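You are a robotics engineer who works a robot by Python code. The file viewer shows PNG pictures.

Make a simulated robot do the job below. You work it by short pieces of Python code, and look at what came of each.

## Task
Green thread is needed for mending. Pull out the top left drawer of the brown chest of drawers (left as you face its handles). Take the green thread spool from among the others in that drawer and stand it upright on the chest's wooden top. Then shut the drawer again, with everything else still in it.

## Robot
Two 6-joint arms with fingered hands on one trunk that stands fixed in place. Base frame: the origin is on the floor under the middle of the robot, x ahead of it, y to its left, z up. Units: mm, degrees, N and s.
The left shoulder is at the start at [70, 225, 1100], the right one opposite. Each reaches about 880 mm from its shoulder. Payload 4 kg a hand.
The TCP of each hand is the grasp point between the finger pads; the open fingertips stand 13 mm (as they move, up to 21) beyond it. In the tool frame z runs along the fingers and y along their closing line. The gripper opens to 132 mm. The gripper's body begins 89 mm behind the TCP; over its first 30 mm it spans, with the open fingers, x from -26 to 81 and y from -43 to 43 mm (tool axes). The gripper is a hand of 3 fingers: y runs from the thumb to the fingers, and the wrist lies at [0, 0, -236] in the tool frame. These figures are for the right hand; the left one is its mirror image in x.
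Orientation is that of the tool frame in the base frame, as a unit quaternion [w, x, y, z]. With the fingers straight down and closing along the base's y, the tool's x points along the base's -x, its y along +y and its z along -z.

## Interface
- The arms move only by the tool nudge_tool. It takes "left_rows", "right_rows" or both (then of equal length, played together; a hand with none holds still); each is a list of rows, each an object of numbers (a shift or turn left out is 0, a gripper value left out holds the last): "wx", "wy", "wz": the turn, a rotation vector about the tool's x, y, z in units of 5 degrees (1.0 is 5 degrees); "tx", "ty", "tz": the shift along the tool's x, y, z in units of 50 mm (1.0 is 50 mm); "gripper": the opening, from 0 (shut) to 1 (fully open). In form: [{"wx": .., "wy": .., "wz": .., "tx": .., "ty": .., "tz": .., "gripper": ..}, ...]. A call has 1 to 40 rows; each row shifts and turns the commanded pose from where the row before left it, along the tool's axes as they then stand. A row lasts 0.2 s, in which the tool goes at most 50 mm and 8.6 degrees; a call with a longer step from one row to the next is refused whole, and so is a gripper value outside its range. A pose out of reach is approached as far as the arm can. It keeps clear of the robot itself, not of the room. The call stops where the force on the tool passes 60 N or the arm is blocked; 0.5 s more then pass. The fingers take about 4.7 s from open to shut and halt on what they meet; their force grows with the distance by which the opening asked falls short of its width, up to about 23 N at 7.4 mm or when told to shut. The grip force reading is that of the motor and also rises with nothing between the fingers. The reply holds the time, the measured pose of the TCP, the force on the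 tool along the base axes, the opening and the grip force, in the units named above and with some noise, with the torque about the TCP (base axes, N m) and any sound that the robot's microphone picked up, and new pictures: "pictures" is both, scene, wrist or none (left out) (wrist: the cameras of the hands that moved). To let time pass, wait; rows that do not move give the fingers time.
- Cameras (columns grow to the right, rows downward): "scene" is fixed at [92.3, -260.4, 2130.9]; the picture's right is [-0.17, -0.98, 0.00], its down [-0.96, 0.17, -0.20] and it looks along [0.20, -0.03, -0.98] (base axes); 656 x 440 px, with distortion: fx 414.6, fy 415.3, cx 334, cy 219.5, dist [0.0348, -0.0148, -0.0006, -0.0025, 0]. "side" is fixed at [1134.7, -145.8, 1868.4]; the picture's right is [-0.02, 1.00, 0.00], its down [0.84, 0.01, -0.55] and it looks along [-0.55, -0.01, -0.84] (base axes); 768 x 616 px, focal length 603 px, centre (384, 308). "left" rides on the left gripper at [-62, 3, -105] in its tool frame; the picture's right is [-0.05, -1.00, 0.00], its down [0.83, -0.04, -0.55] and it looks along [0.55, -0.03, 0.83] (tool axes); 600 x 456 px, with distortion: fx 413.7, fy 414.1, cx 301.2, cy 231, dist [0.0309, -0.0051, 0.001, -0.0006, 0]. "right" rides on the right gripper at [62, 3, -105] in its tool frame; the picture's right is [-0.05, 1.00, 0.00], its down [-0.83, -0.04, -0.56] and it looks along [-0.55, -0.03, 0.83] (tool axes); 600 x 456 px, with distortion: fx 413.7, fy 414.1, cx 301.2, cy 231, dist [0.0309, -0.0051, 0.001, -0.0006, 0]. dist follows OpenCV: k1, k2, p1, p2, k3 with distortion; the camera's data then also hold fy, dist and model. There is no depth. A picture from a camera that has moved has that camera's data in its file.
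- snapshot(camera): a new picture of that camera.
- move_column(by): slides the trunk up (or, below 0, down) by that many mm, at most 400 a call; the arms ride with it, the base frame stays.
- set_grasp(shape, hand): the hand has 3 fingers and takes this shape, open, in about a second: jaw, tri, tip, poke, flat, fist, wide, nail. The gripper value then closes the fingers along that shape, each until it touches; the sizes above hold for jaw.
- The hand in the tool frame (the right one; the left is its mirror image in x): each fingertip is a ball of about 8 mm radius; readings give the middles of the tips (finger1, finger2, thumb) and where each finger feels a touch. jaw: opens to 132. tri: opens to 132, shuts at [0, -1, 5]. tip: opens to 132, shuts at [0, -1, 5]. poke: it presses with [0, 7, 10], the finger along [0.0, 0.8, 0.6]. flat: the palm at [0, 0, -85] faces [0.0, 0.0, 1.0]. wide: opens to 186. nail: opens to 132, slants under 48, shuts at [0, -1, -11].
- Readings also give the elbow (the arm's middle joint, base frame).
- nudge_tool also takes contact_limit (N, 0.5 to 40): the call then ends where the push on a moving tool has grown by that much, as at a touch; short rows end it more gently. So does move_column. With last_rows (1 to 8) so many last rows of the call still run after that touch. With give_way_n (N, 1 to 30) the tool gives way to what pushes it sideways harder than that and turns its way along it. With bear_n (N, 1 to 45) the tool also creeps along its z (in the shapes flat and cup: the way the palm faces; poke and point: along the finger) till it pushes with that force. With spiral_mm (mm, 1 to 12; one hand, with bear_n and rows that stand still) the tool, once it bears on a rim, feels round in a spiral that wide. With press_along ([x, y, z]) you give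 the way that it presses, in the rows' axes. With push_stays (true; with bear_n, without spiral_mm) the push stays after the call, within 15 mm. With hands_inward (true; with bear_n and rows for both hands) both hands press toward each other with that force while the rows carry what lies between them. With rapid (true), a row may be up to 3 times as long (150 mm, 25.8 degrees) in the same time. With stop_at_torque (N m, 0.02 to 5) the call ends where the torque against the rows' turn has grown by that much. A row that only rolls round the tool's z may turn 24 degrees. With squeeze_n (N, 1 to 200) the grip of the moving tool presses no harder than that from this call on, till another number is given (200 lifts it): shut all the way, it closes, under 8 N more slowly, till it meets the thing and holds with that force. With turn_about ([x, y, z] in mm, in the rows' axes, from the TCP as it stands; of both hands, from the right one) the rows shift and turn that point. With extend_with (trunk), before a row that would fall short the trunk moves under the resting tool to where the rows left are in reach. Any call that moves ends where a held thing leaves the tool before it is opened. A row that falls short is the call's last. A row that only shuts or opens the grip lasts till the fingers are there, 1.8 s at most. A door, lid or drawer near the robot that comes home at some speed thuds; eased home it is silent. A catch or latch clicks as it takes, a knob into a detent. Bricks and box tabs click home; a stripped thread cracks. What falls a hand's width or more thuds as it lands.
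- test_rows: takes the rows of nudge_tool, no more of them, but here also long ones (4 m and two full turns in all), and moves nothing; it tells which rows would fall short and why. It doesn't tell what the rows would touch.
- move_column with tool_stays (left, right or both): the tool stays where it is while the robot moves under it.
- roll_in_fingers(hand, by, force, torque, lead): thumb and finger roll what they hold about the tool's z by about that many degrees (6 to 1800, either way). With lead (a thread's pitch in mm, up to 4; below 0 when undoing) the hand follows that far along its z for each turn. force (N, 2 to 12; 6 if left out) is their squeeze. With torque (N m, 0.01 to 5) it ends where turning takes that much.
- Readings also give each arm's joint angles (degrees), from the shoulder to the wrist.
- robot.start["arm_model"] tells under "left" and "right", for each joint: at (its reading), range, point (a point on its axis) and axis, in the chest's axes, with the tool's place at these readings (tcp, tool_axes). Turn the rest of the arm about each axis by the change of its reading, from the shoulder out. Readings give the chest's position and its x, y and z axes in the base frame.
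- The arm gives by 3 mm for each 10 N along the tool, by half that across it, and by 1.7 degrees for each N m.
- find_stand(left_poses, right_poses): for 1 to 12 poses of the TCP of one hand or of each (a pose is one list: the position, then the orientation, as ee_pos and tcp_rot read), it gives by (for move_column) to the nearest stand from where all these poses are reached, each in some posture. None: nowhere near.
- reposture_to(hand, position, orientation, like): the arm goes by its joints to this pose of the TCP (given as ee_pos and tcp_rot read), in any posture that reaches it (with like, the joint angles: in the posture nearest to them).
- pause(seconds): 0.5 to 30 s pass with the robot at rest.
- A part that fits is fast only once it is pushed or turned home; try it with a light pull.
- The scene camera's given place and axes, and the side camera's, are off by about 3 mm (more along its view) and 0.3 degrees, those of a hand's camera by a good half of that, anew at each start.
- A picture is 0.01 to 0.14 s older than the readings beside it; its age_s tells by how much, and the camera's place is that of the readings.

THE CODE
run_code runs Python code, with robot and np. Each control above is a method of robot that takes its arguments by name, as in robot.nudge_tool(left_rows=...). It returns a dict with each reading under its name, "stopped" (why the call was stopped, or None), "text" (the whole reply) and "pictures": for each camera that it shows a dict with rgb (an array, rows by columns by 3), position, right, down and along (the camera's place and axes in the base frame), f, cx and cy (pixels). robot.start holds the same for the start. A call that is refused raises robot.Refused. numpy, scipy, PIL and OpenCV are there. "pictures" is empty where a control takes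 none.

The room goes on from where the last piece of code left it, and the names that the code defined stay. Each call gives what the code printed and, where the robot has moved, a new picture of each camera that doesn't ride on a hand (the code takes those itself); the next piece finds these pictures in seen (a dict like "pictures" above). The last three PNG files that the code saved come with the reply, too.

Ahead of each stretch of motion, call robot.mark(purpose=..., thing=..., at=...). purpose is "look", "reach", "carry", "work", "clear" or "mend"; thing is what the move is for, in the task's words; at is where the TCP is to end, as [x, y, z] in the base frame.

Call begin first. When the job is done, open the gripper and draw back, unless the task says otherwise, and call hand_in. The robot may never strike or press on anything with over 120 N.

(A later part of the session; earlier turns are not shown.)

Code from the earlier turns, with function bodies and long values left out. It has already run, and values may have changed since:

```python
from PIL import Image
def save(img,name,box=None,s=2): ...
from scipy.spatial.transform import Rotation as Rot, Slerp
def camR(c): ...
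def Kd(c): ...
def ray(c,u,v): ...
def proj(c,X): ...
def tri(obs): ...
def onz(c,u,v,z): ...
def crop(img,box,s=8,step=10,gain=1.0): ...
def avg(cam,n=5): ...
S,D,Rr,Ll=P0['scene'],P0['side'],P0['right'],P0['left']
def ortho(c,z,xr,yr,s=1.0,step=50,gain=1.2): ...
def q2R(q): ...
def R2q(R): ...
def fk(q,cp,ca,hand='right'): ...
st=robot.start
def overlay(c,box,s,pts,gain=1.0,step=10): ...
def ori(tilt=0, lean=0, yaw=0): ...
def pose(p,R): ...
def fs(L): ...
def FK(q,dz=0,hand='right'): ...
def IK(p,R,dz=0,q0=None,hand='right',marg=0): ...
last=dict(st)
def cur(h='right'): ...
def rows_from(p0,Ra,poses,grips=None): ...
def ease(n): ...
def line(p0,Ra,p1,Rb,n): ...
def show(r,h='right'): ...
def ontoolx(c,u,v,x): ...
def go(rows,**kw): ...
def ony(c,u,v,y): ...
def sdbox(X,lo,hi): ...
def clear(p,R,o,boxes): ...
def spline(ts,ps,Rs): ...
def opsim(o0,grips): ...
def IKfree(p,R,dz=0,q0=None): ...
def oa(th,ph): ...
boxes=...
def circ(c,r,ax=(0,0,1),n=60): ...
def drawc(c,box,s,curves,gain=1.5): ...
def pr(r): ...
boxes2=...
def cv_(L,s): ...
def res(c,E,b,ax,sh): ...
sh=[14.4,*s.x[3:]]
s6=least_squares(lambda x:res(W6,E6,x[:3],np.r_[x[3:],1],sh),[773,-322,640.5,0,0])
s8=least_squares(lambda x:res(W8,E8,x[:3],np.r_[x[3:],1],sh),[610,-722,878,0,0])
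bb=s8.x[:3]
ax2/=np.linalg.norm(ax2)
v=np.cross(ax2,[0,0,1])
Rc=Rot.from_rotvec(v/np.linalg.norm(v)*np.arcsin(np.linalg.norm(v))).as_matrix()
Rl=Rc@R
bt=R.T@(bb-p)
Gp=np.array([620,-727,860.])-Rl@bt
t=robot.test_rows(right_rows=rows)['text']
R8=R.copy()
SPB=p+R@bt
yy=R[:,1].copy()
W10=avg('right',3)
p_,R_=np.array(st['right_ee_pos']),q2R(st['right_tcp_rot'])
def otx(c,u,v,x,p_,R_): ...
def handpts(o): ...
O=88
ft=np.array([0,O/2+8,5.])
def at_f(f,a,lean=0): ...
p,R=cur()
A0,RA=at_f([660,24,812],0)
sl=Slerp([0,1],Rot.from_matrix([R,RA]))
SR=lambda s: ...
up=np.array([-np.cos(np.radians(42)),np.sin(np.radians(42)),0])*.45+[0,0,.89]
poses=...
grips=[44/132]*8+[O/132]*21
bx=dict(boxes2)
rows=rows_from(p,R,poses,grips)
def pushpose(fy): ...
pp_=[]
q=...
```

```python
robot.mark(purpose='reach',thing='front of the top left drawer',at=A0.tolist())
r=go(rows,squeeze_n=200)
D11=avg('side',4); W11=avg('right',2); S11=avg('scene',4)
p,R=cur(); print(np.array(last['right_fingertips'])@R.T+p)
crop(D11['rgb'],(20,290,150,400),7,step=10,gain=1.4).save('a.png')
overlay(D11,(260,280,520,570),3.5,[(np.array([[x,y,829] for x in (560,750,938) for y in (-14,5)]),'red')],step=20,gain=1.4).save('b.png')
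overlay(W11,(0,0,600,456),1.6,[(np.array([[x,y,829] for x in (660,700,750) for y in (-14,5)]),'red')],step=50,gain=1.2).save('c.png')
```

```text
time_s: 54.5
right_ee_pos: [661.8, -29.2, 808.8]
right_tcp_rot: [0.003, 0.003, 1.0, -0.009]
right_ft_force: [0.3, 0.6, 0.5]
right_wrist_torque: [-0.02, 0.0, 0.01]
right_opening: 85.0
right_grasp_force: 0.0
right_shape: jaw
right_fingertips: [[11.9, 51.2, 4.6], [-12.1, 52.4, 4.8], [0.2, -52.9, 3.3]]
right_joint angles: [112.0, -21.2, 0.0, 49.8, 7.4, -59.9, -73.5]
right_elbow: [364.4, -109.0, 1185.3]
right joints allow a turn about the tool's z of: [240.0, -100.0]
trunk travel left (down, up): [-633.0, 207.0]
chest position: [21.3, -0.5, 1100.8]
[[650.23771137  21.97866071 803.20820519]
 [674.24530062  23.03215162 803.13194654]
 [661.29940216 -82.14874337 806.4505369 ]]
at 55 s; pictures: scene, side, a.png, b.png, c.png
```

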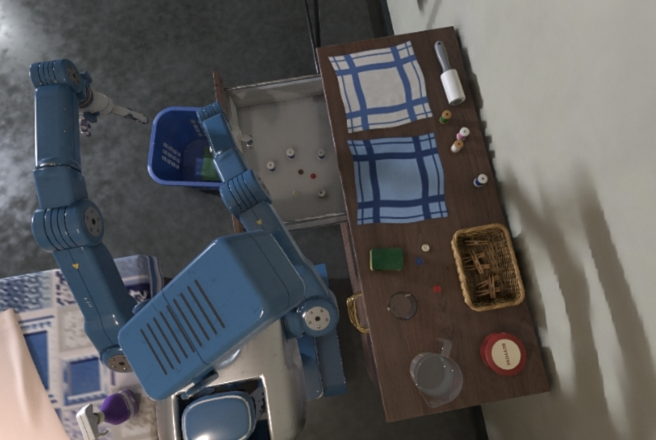

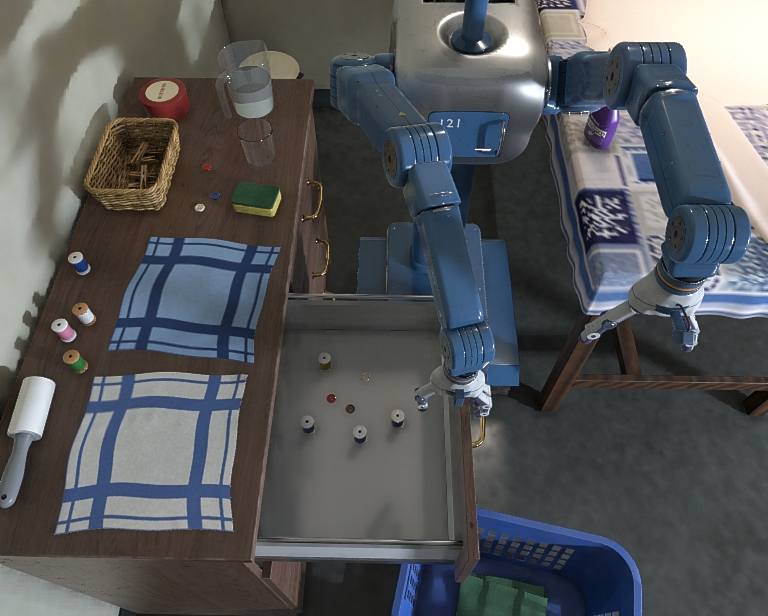

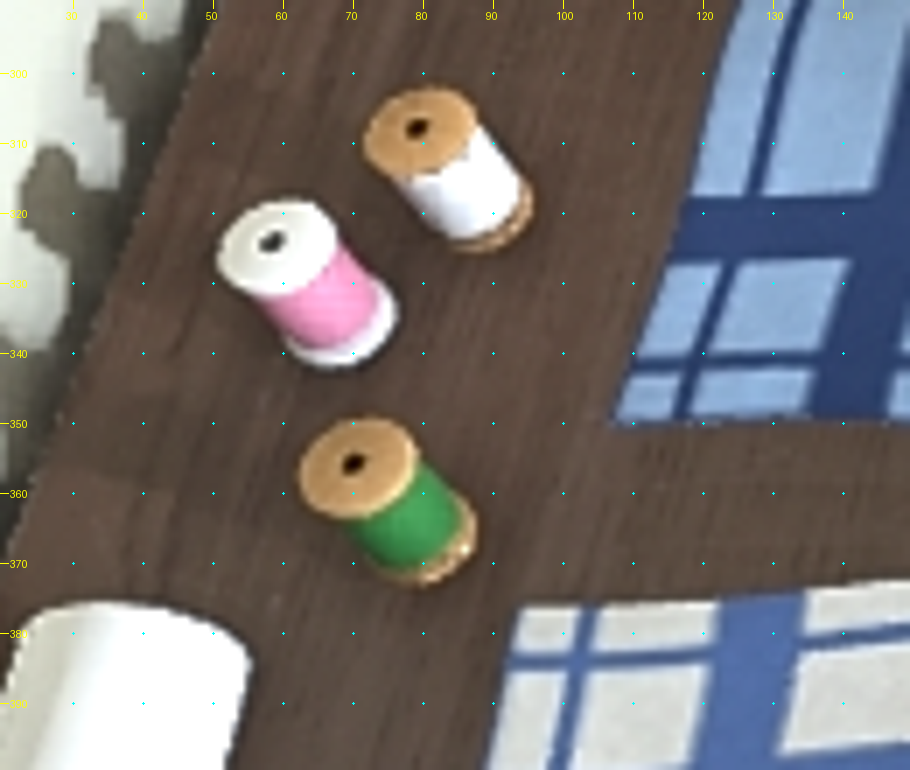

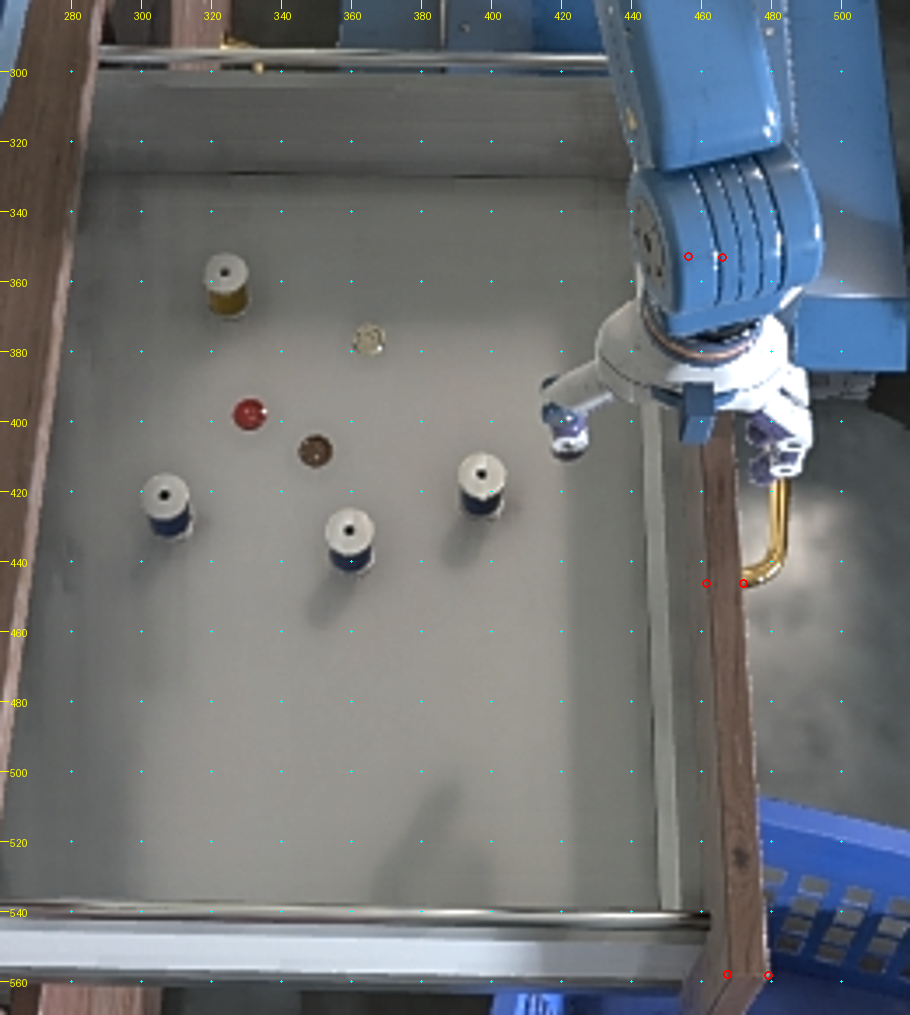

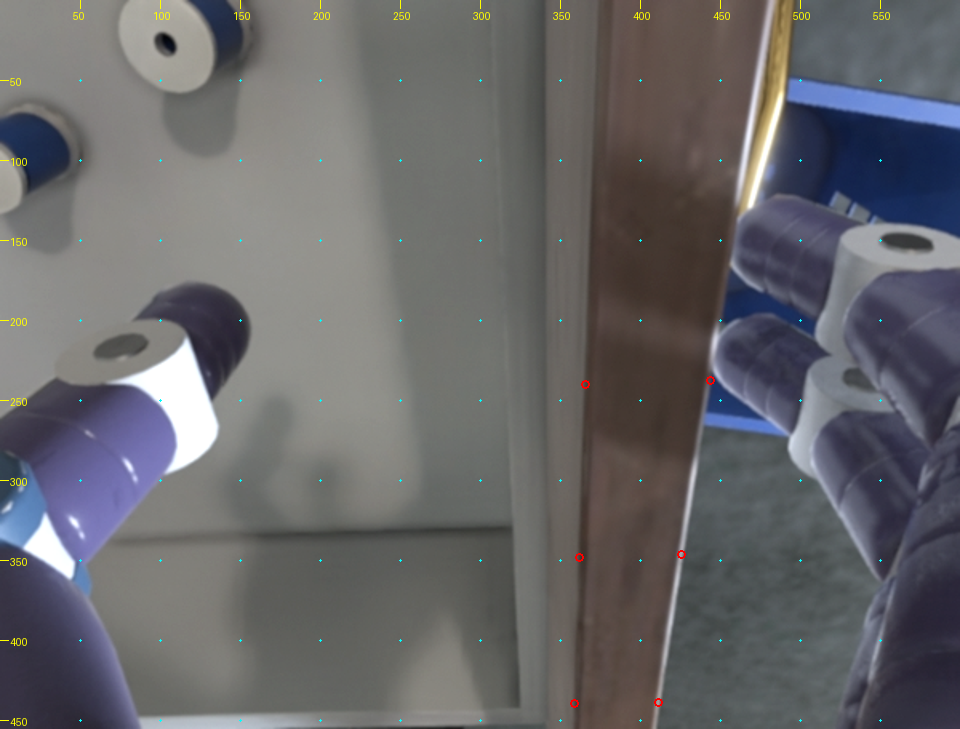

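```python
p,R=cur(); f0=p+R@ft
def pushpose(fy):
    s=np.clip((13-fy)/255,0,1); a=1+54*(s*.6+.4*s*s*(3-2*s))
    return at_f([f0[0],fy,f0[2]],a)
poses=[pushpose(f0[1]+(-335-f0[1])*s) for s in ease(33)]
print([clear(pp,RR,86,{'top':boxes['top']})['top'] for pp,RR in poses[-12:]])
rows=rows_from(p,R,poses)
t=robot.test_rows(right_rows=rows)['text'];print(t)
if t.startswith('every'):
    robot.mark(purpose='work',thing='top left drawer',at=pushpose(-362)[0].tolist())
    r=go(rows)
    p,R=cur(); print(np.array(last['right_fingertips'])@R.T+p, clear(p+[0,-35,0],R,86,{'top':boxes['top']}))
    D12=avg('side',3); W12=avg('right',2)
    crop(D12['rgb'],(220,340,400,580),5,step=20,gain=1.3).save('a.png')
    crop(W12['rgb'],(0,0,600,456),1.6,step=50,gain=1.2).save('b.png')
```

```text
[52.4, 40.4, 30.6, 24.0, 21.4, 21.4, 21.4, 21.4, 21.4, 21.4, 21.4, 21.4]
every row is in reach
right fingertips at the last pose, as now bent (base frame): [[652.0, -335.0, 801.0], [676.0, -335.0, 801.0], [663.0, -395.0, 888.0]]
time_s: 61.4
right_ee_pos: [663.0, -358.4, 847.7]
right_tcp_rot: [0.001, -0.001, 0.89, -0.456]
right_ft_force: [0.6, 4.7, 0.5]
right_wrist_torque: [0.2, -0.04, -0.03]
right_opening: 88.8
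right_grasp_force: 0.0
right_shape: jaw
right_fingertips: [[11.9, 51.2, 4.6], [-12.1, 52.4, 4.8], [0.2, -52.9, 3.3]]
right_touch: [[11.6, 49.4, 11.2], [-11.1, 48.0, 10.9], -]
right_joint angles: [109.8, -6.5, 0.0, 59.8, -56.6, -70.0, -53.0]
right_elbow: [380.8, -188.9, 1180.1]
right joints allow a turn about the tool's z of: [230.0, -110.0]
trunk travel left (down, up): [-633.0, 207.0]
chest position: [21.4, 0.7, 1099.2]
[[ 651.06799042 -332.25755021  803.44607965]
 [ 675.06739124 -331.65430394  802.37610111]
 [ 662.85479952 -391.98007536  888.70850468]] {'top': 19.0}
at 61 s; pictures: scene, side, a.png, b.png
```

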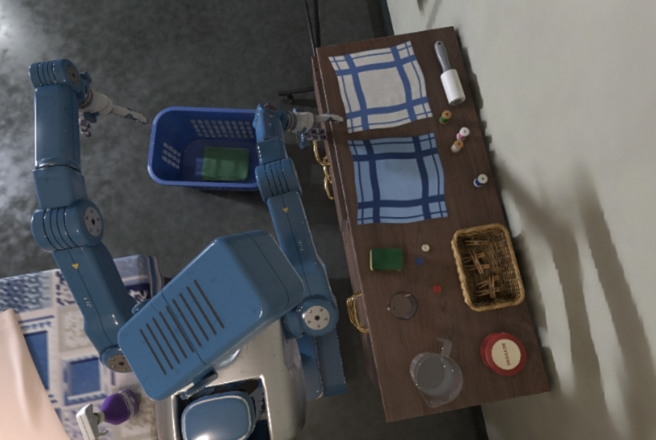

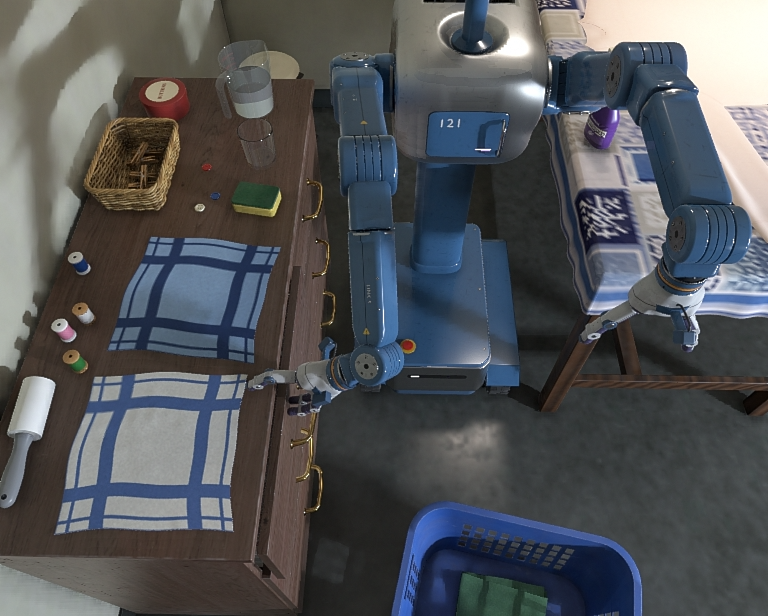

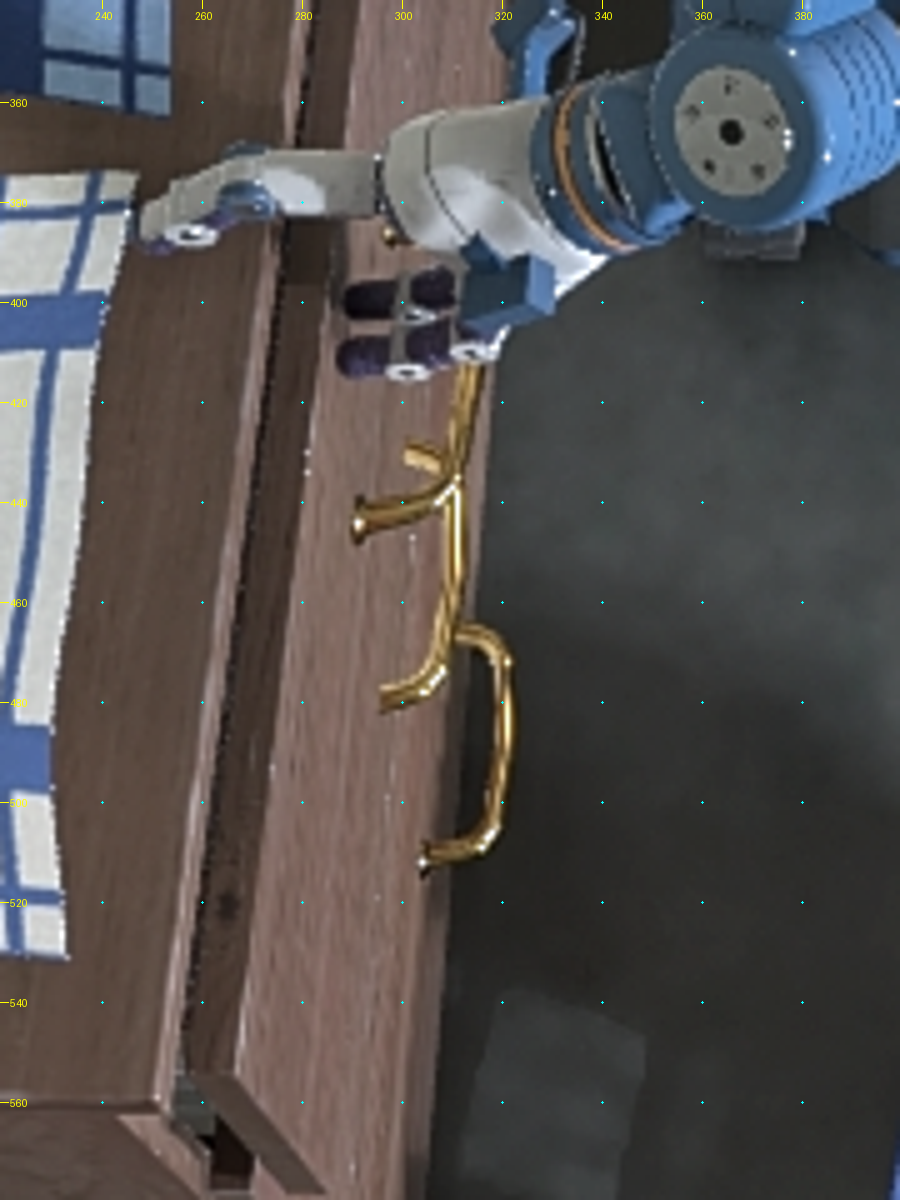

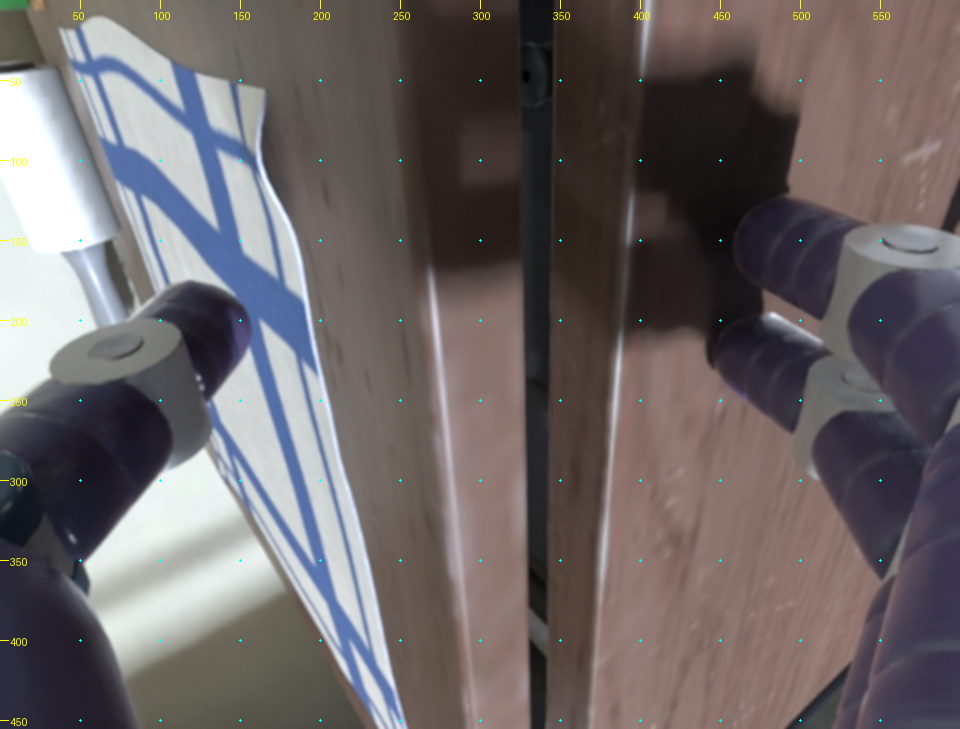

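```python
p,R=cur()
ds=np.cumsum([2,4,4,4,4,3,3]+[2]*9)
r=go(rows_from(p,R,[(p+[0,-d,0],R) for d in ds]),contact_limit=8)
p,R=cur(); print(np.array(last['right_fingertips'])@R.T+p)
D13=avg('side',4)
Image.fromarray(np.hstack([np.array(crop(c_['rgb'],(235,415,335,600),6,gain=1.3)) for c_ in (D,D13)])).save('a.png')
```

```text
time_s: 64.7
right_ee_pos: [663.7, -390.2, 846.3]
right_tcp_rot: [-0.001, -0.002, 0.891, -0.454]
right_ft_force: [0.4, 5.8, -0.9]
right_wrist_torque: [0.22, 0.0, 0.04]
right_opening: 90.3
right_grasp_force: 0.0
right_shape: jaw
right_fingertips: [[12.0, 52.9, 4.7], [-12.6, 53.6, 5.6], [0.2, -52.9, 3.3]]
right_touch: [[12.1, 49.5, 10.5], [-10.6, 48.6, 10.1], -]
right_joint angles: [109.9, -2.8, 0.0, 60.3, -59.4, -68.2, -53.8]
right_elbow: [383.8, -210.7, 1183.5]
right joints allow a turn about the tool's z of: [230.0, -110.0]
trunk travel left (down, up): [-633.0, 207.0]
chest position: [21.4, 1.0, 1099.2]
heard: click
stopped in row 14 (right hand): the force on the tool changed by as much as was asked; the commanded pose now lies on the row's line, as far along as the tool got
[[ 651.46371147 -362.94176712  800.78338783]
 [ 676.06036568 -363.19312441  799.5995714 ]
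 [ 663.73668253 -423.96287907  887.15837308]]
at 65 s; pictures: scene, side, a.png
```

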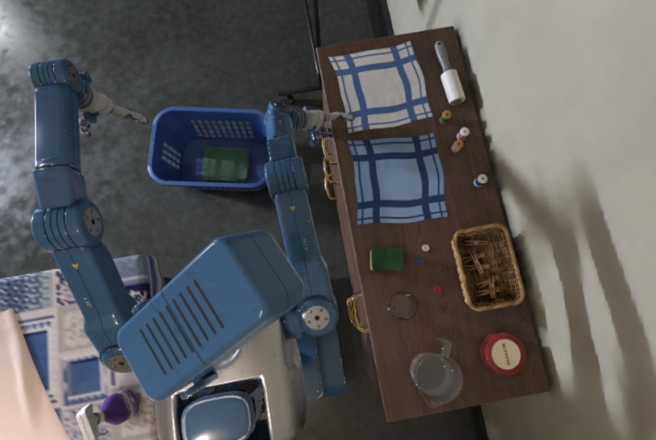

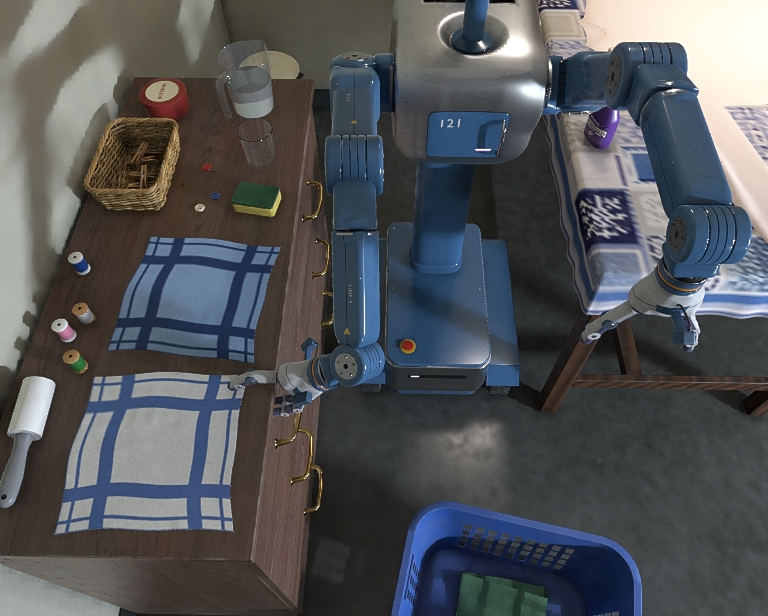

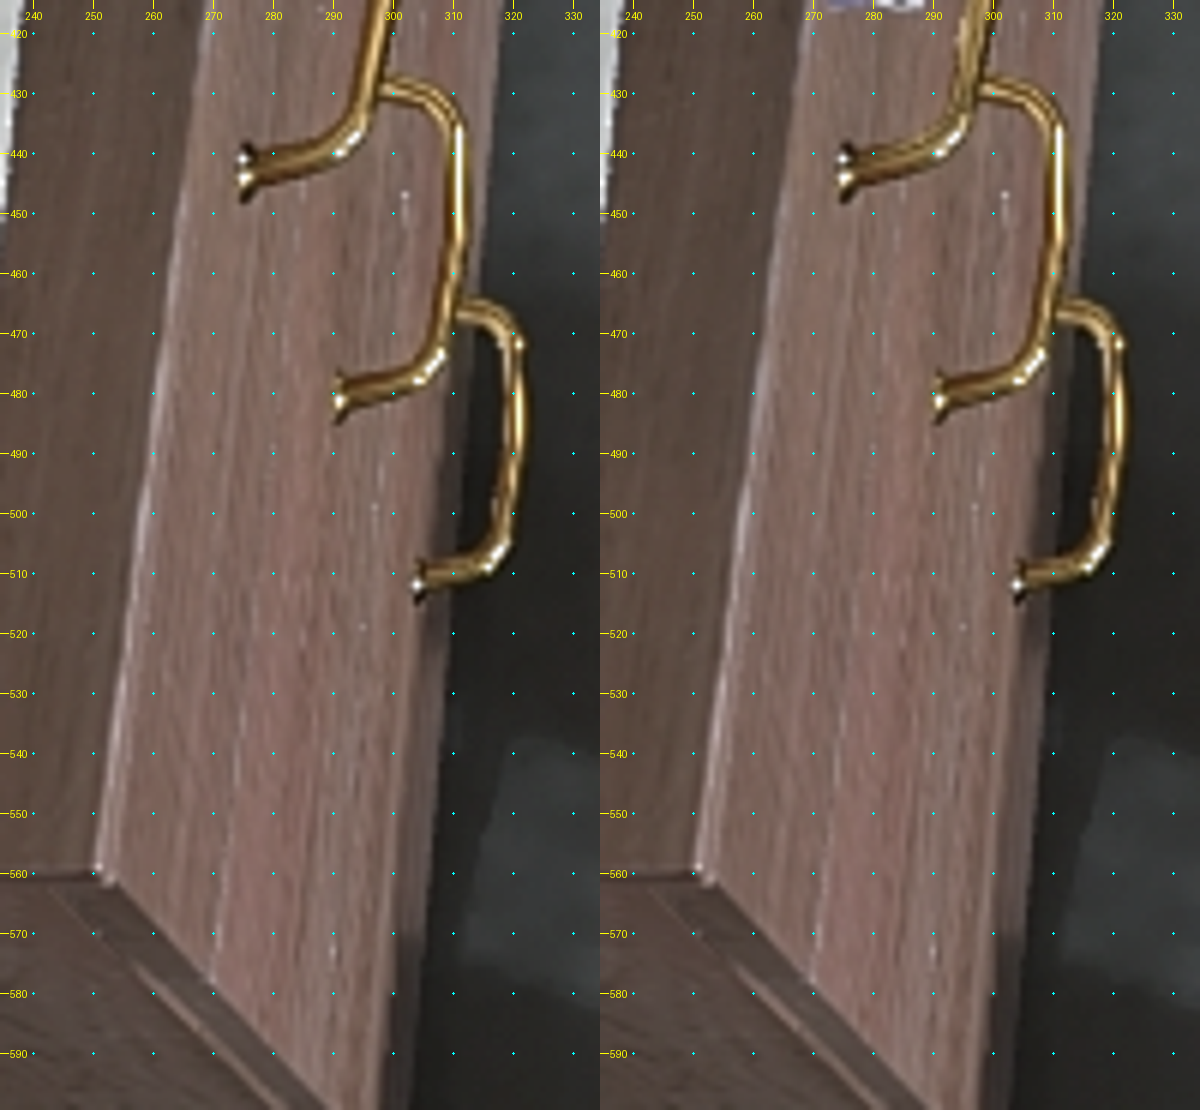

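```python
p,R=cur()
end=np.array([660,-245,950.])
poses=spline([0,3,6,10],[p,p+[0,35,12],p+[-2,92,55],end],[R,ori(52),ori(41),ori(28)])
grips=[88/132]*2+[1.0]*8
print([clear(pp,RR,o,{'top':boxes['top']})['top'] for (pp,RR),o in zip(poses,opsim(88,grips))])
rows=rows_from(p,R,poses,grips)
t=robot.test_rows(right_rows=rows)['text'];print(t)
if t.startswith('every'):
    robot.mark(purpose='clear',thing='top left drawer',at=end.tolist())
    r=go(rows)
    D14=avg('side',4); S14=avg('scene',4)
    Image.fromarray(np.hstack([np.array(crop(c_['rgb'],(0,30,340,600),2.2,step=100,gain=1.3)) for c_ in (D,D14)])).save('a.png')
    Image.fromarray(np.hstack([np.array(crop(c_['rgb'],(240,370,335,580),5,gain=1.3)) for c_ in (D,D14)])).save('b.png')
    print('green top',tri([(D14,70,355.8),(S14,447.5,115.3)]))
```

```text
[20.4, 19.7, 26.8, 41.8, 57.2, 72.0, 87.3, 103.6, 116.6, 121.9]
every row is in reach
right fingertips at the last pose, as now bent (base frame): [[647.0, -203.0, 919.0], [671.0, -203.0, 920.0], [659.0, -295.0, 971.0]]
time_s: 67.3
right_ee_pos: [660.9, -247.7, 950.6]
right_tcp_rot: [-0.001, 0.002, 0.968, -0.249]
right_ft_force: [0.1, 0.2, 0.8]
right_wrist_torque: [0.01, 0.0, -0.03]
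right_opening: 131.2
right_grasp_force: 0.0
right_shape: jaw
right_fingertips: [[11.2, 73.9, 5.2], [-12.1, 73.7, 5.2], [0.3, -74.8, 4.1]]
right_joint angles: [128.1, -10.5, 0.0, 61.8, -23.6, -70.8, -72.6]
right_elbow: [340.2, -166.9, 1273.0]
right joints allow a turn about the tool's z of: [240.0, -90.0]
trunk travel left (down, up): [-633.0, 207.0]
chest position: [21.1, 0.1, 1100.3]
green top (array([ 614.9, -724.9,  895.5]), [4.2, 4.2])
at 67 s; pictures: scene, side, a.png, b.png
```

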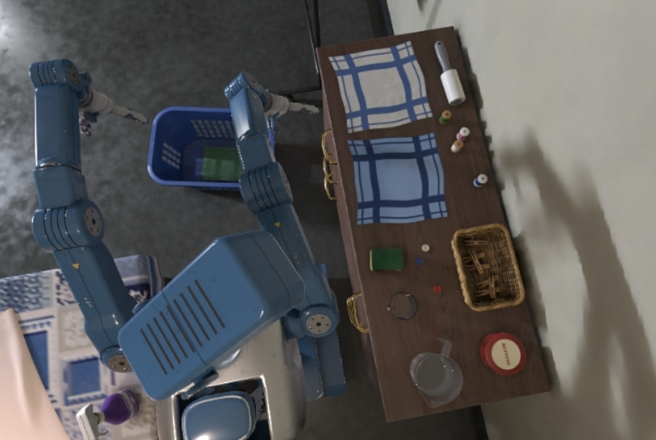

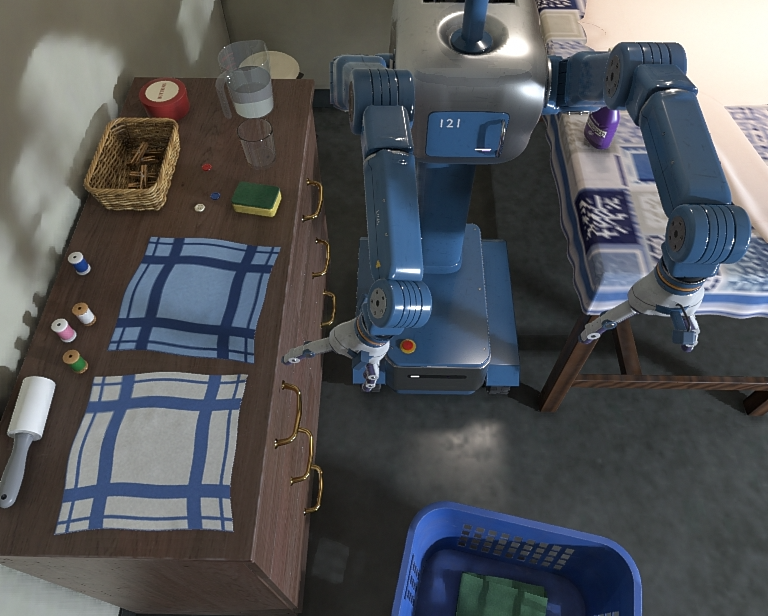

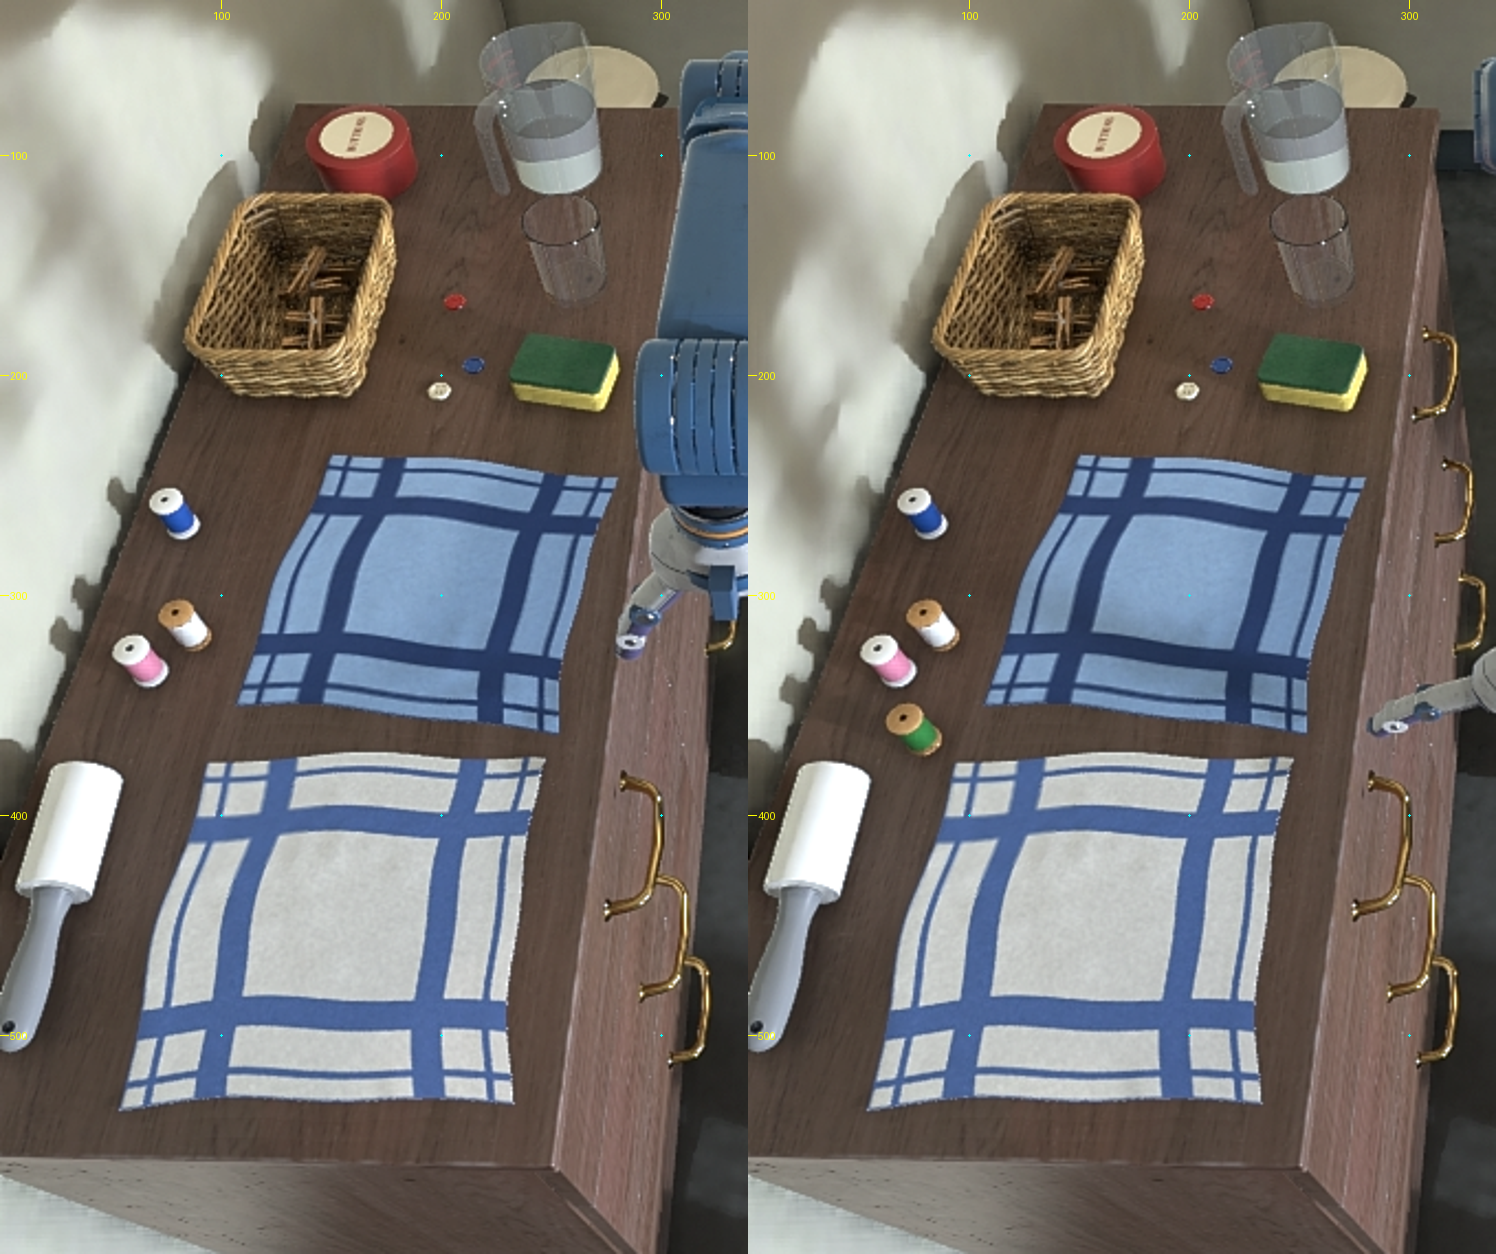

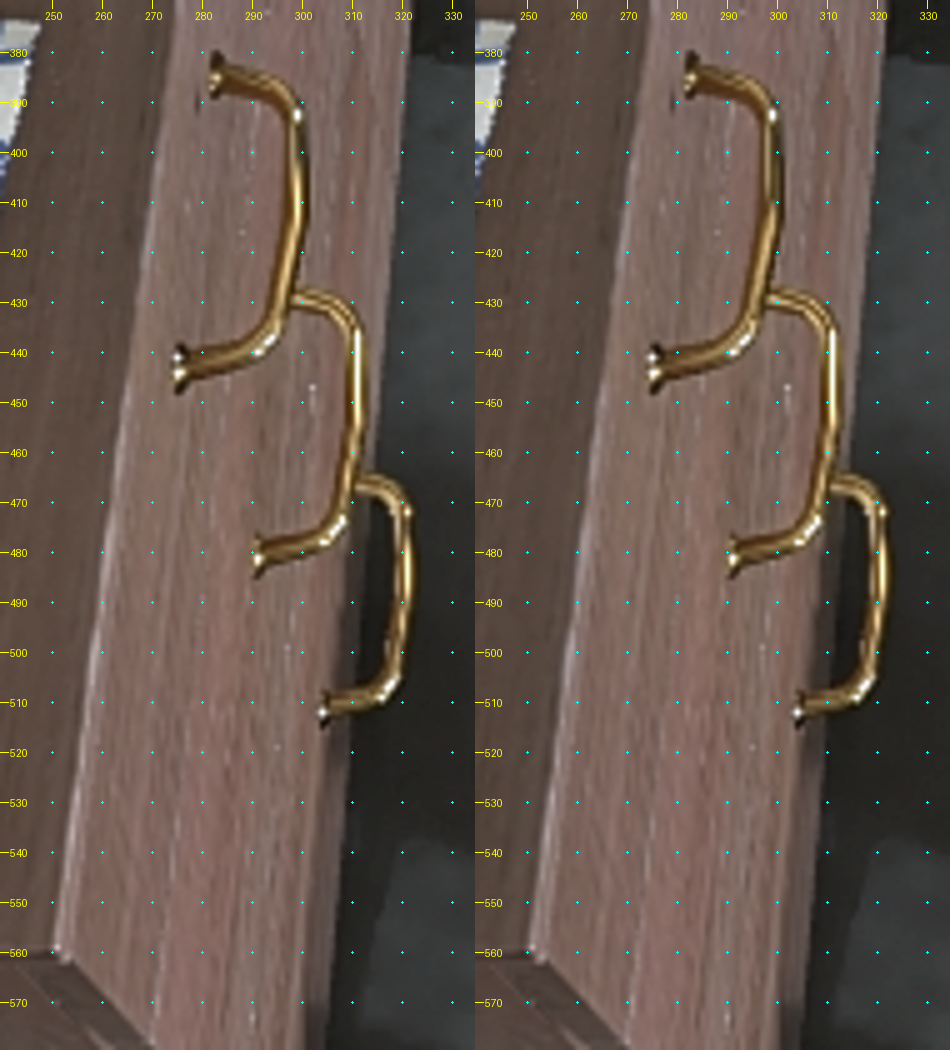

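Request:
hand_in()

```text
Handed in.
```

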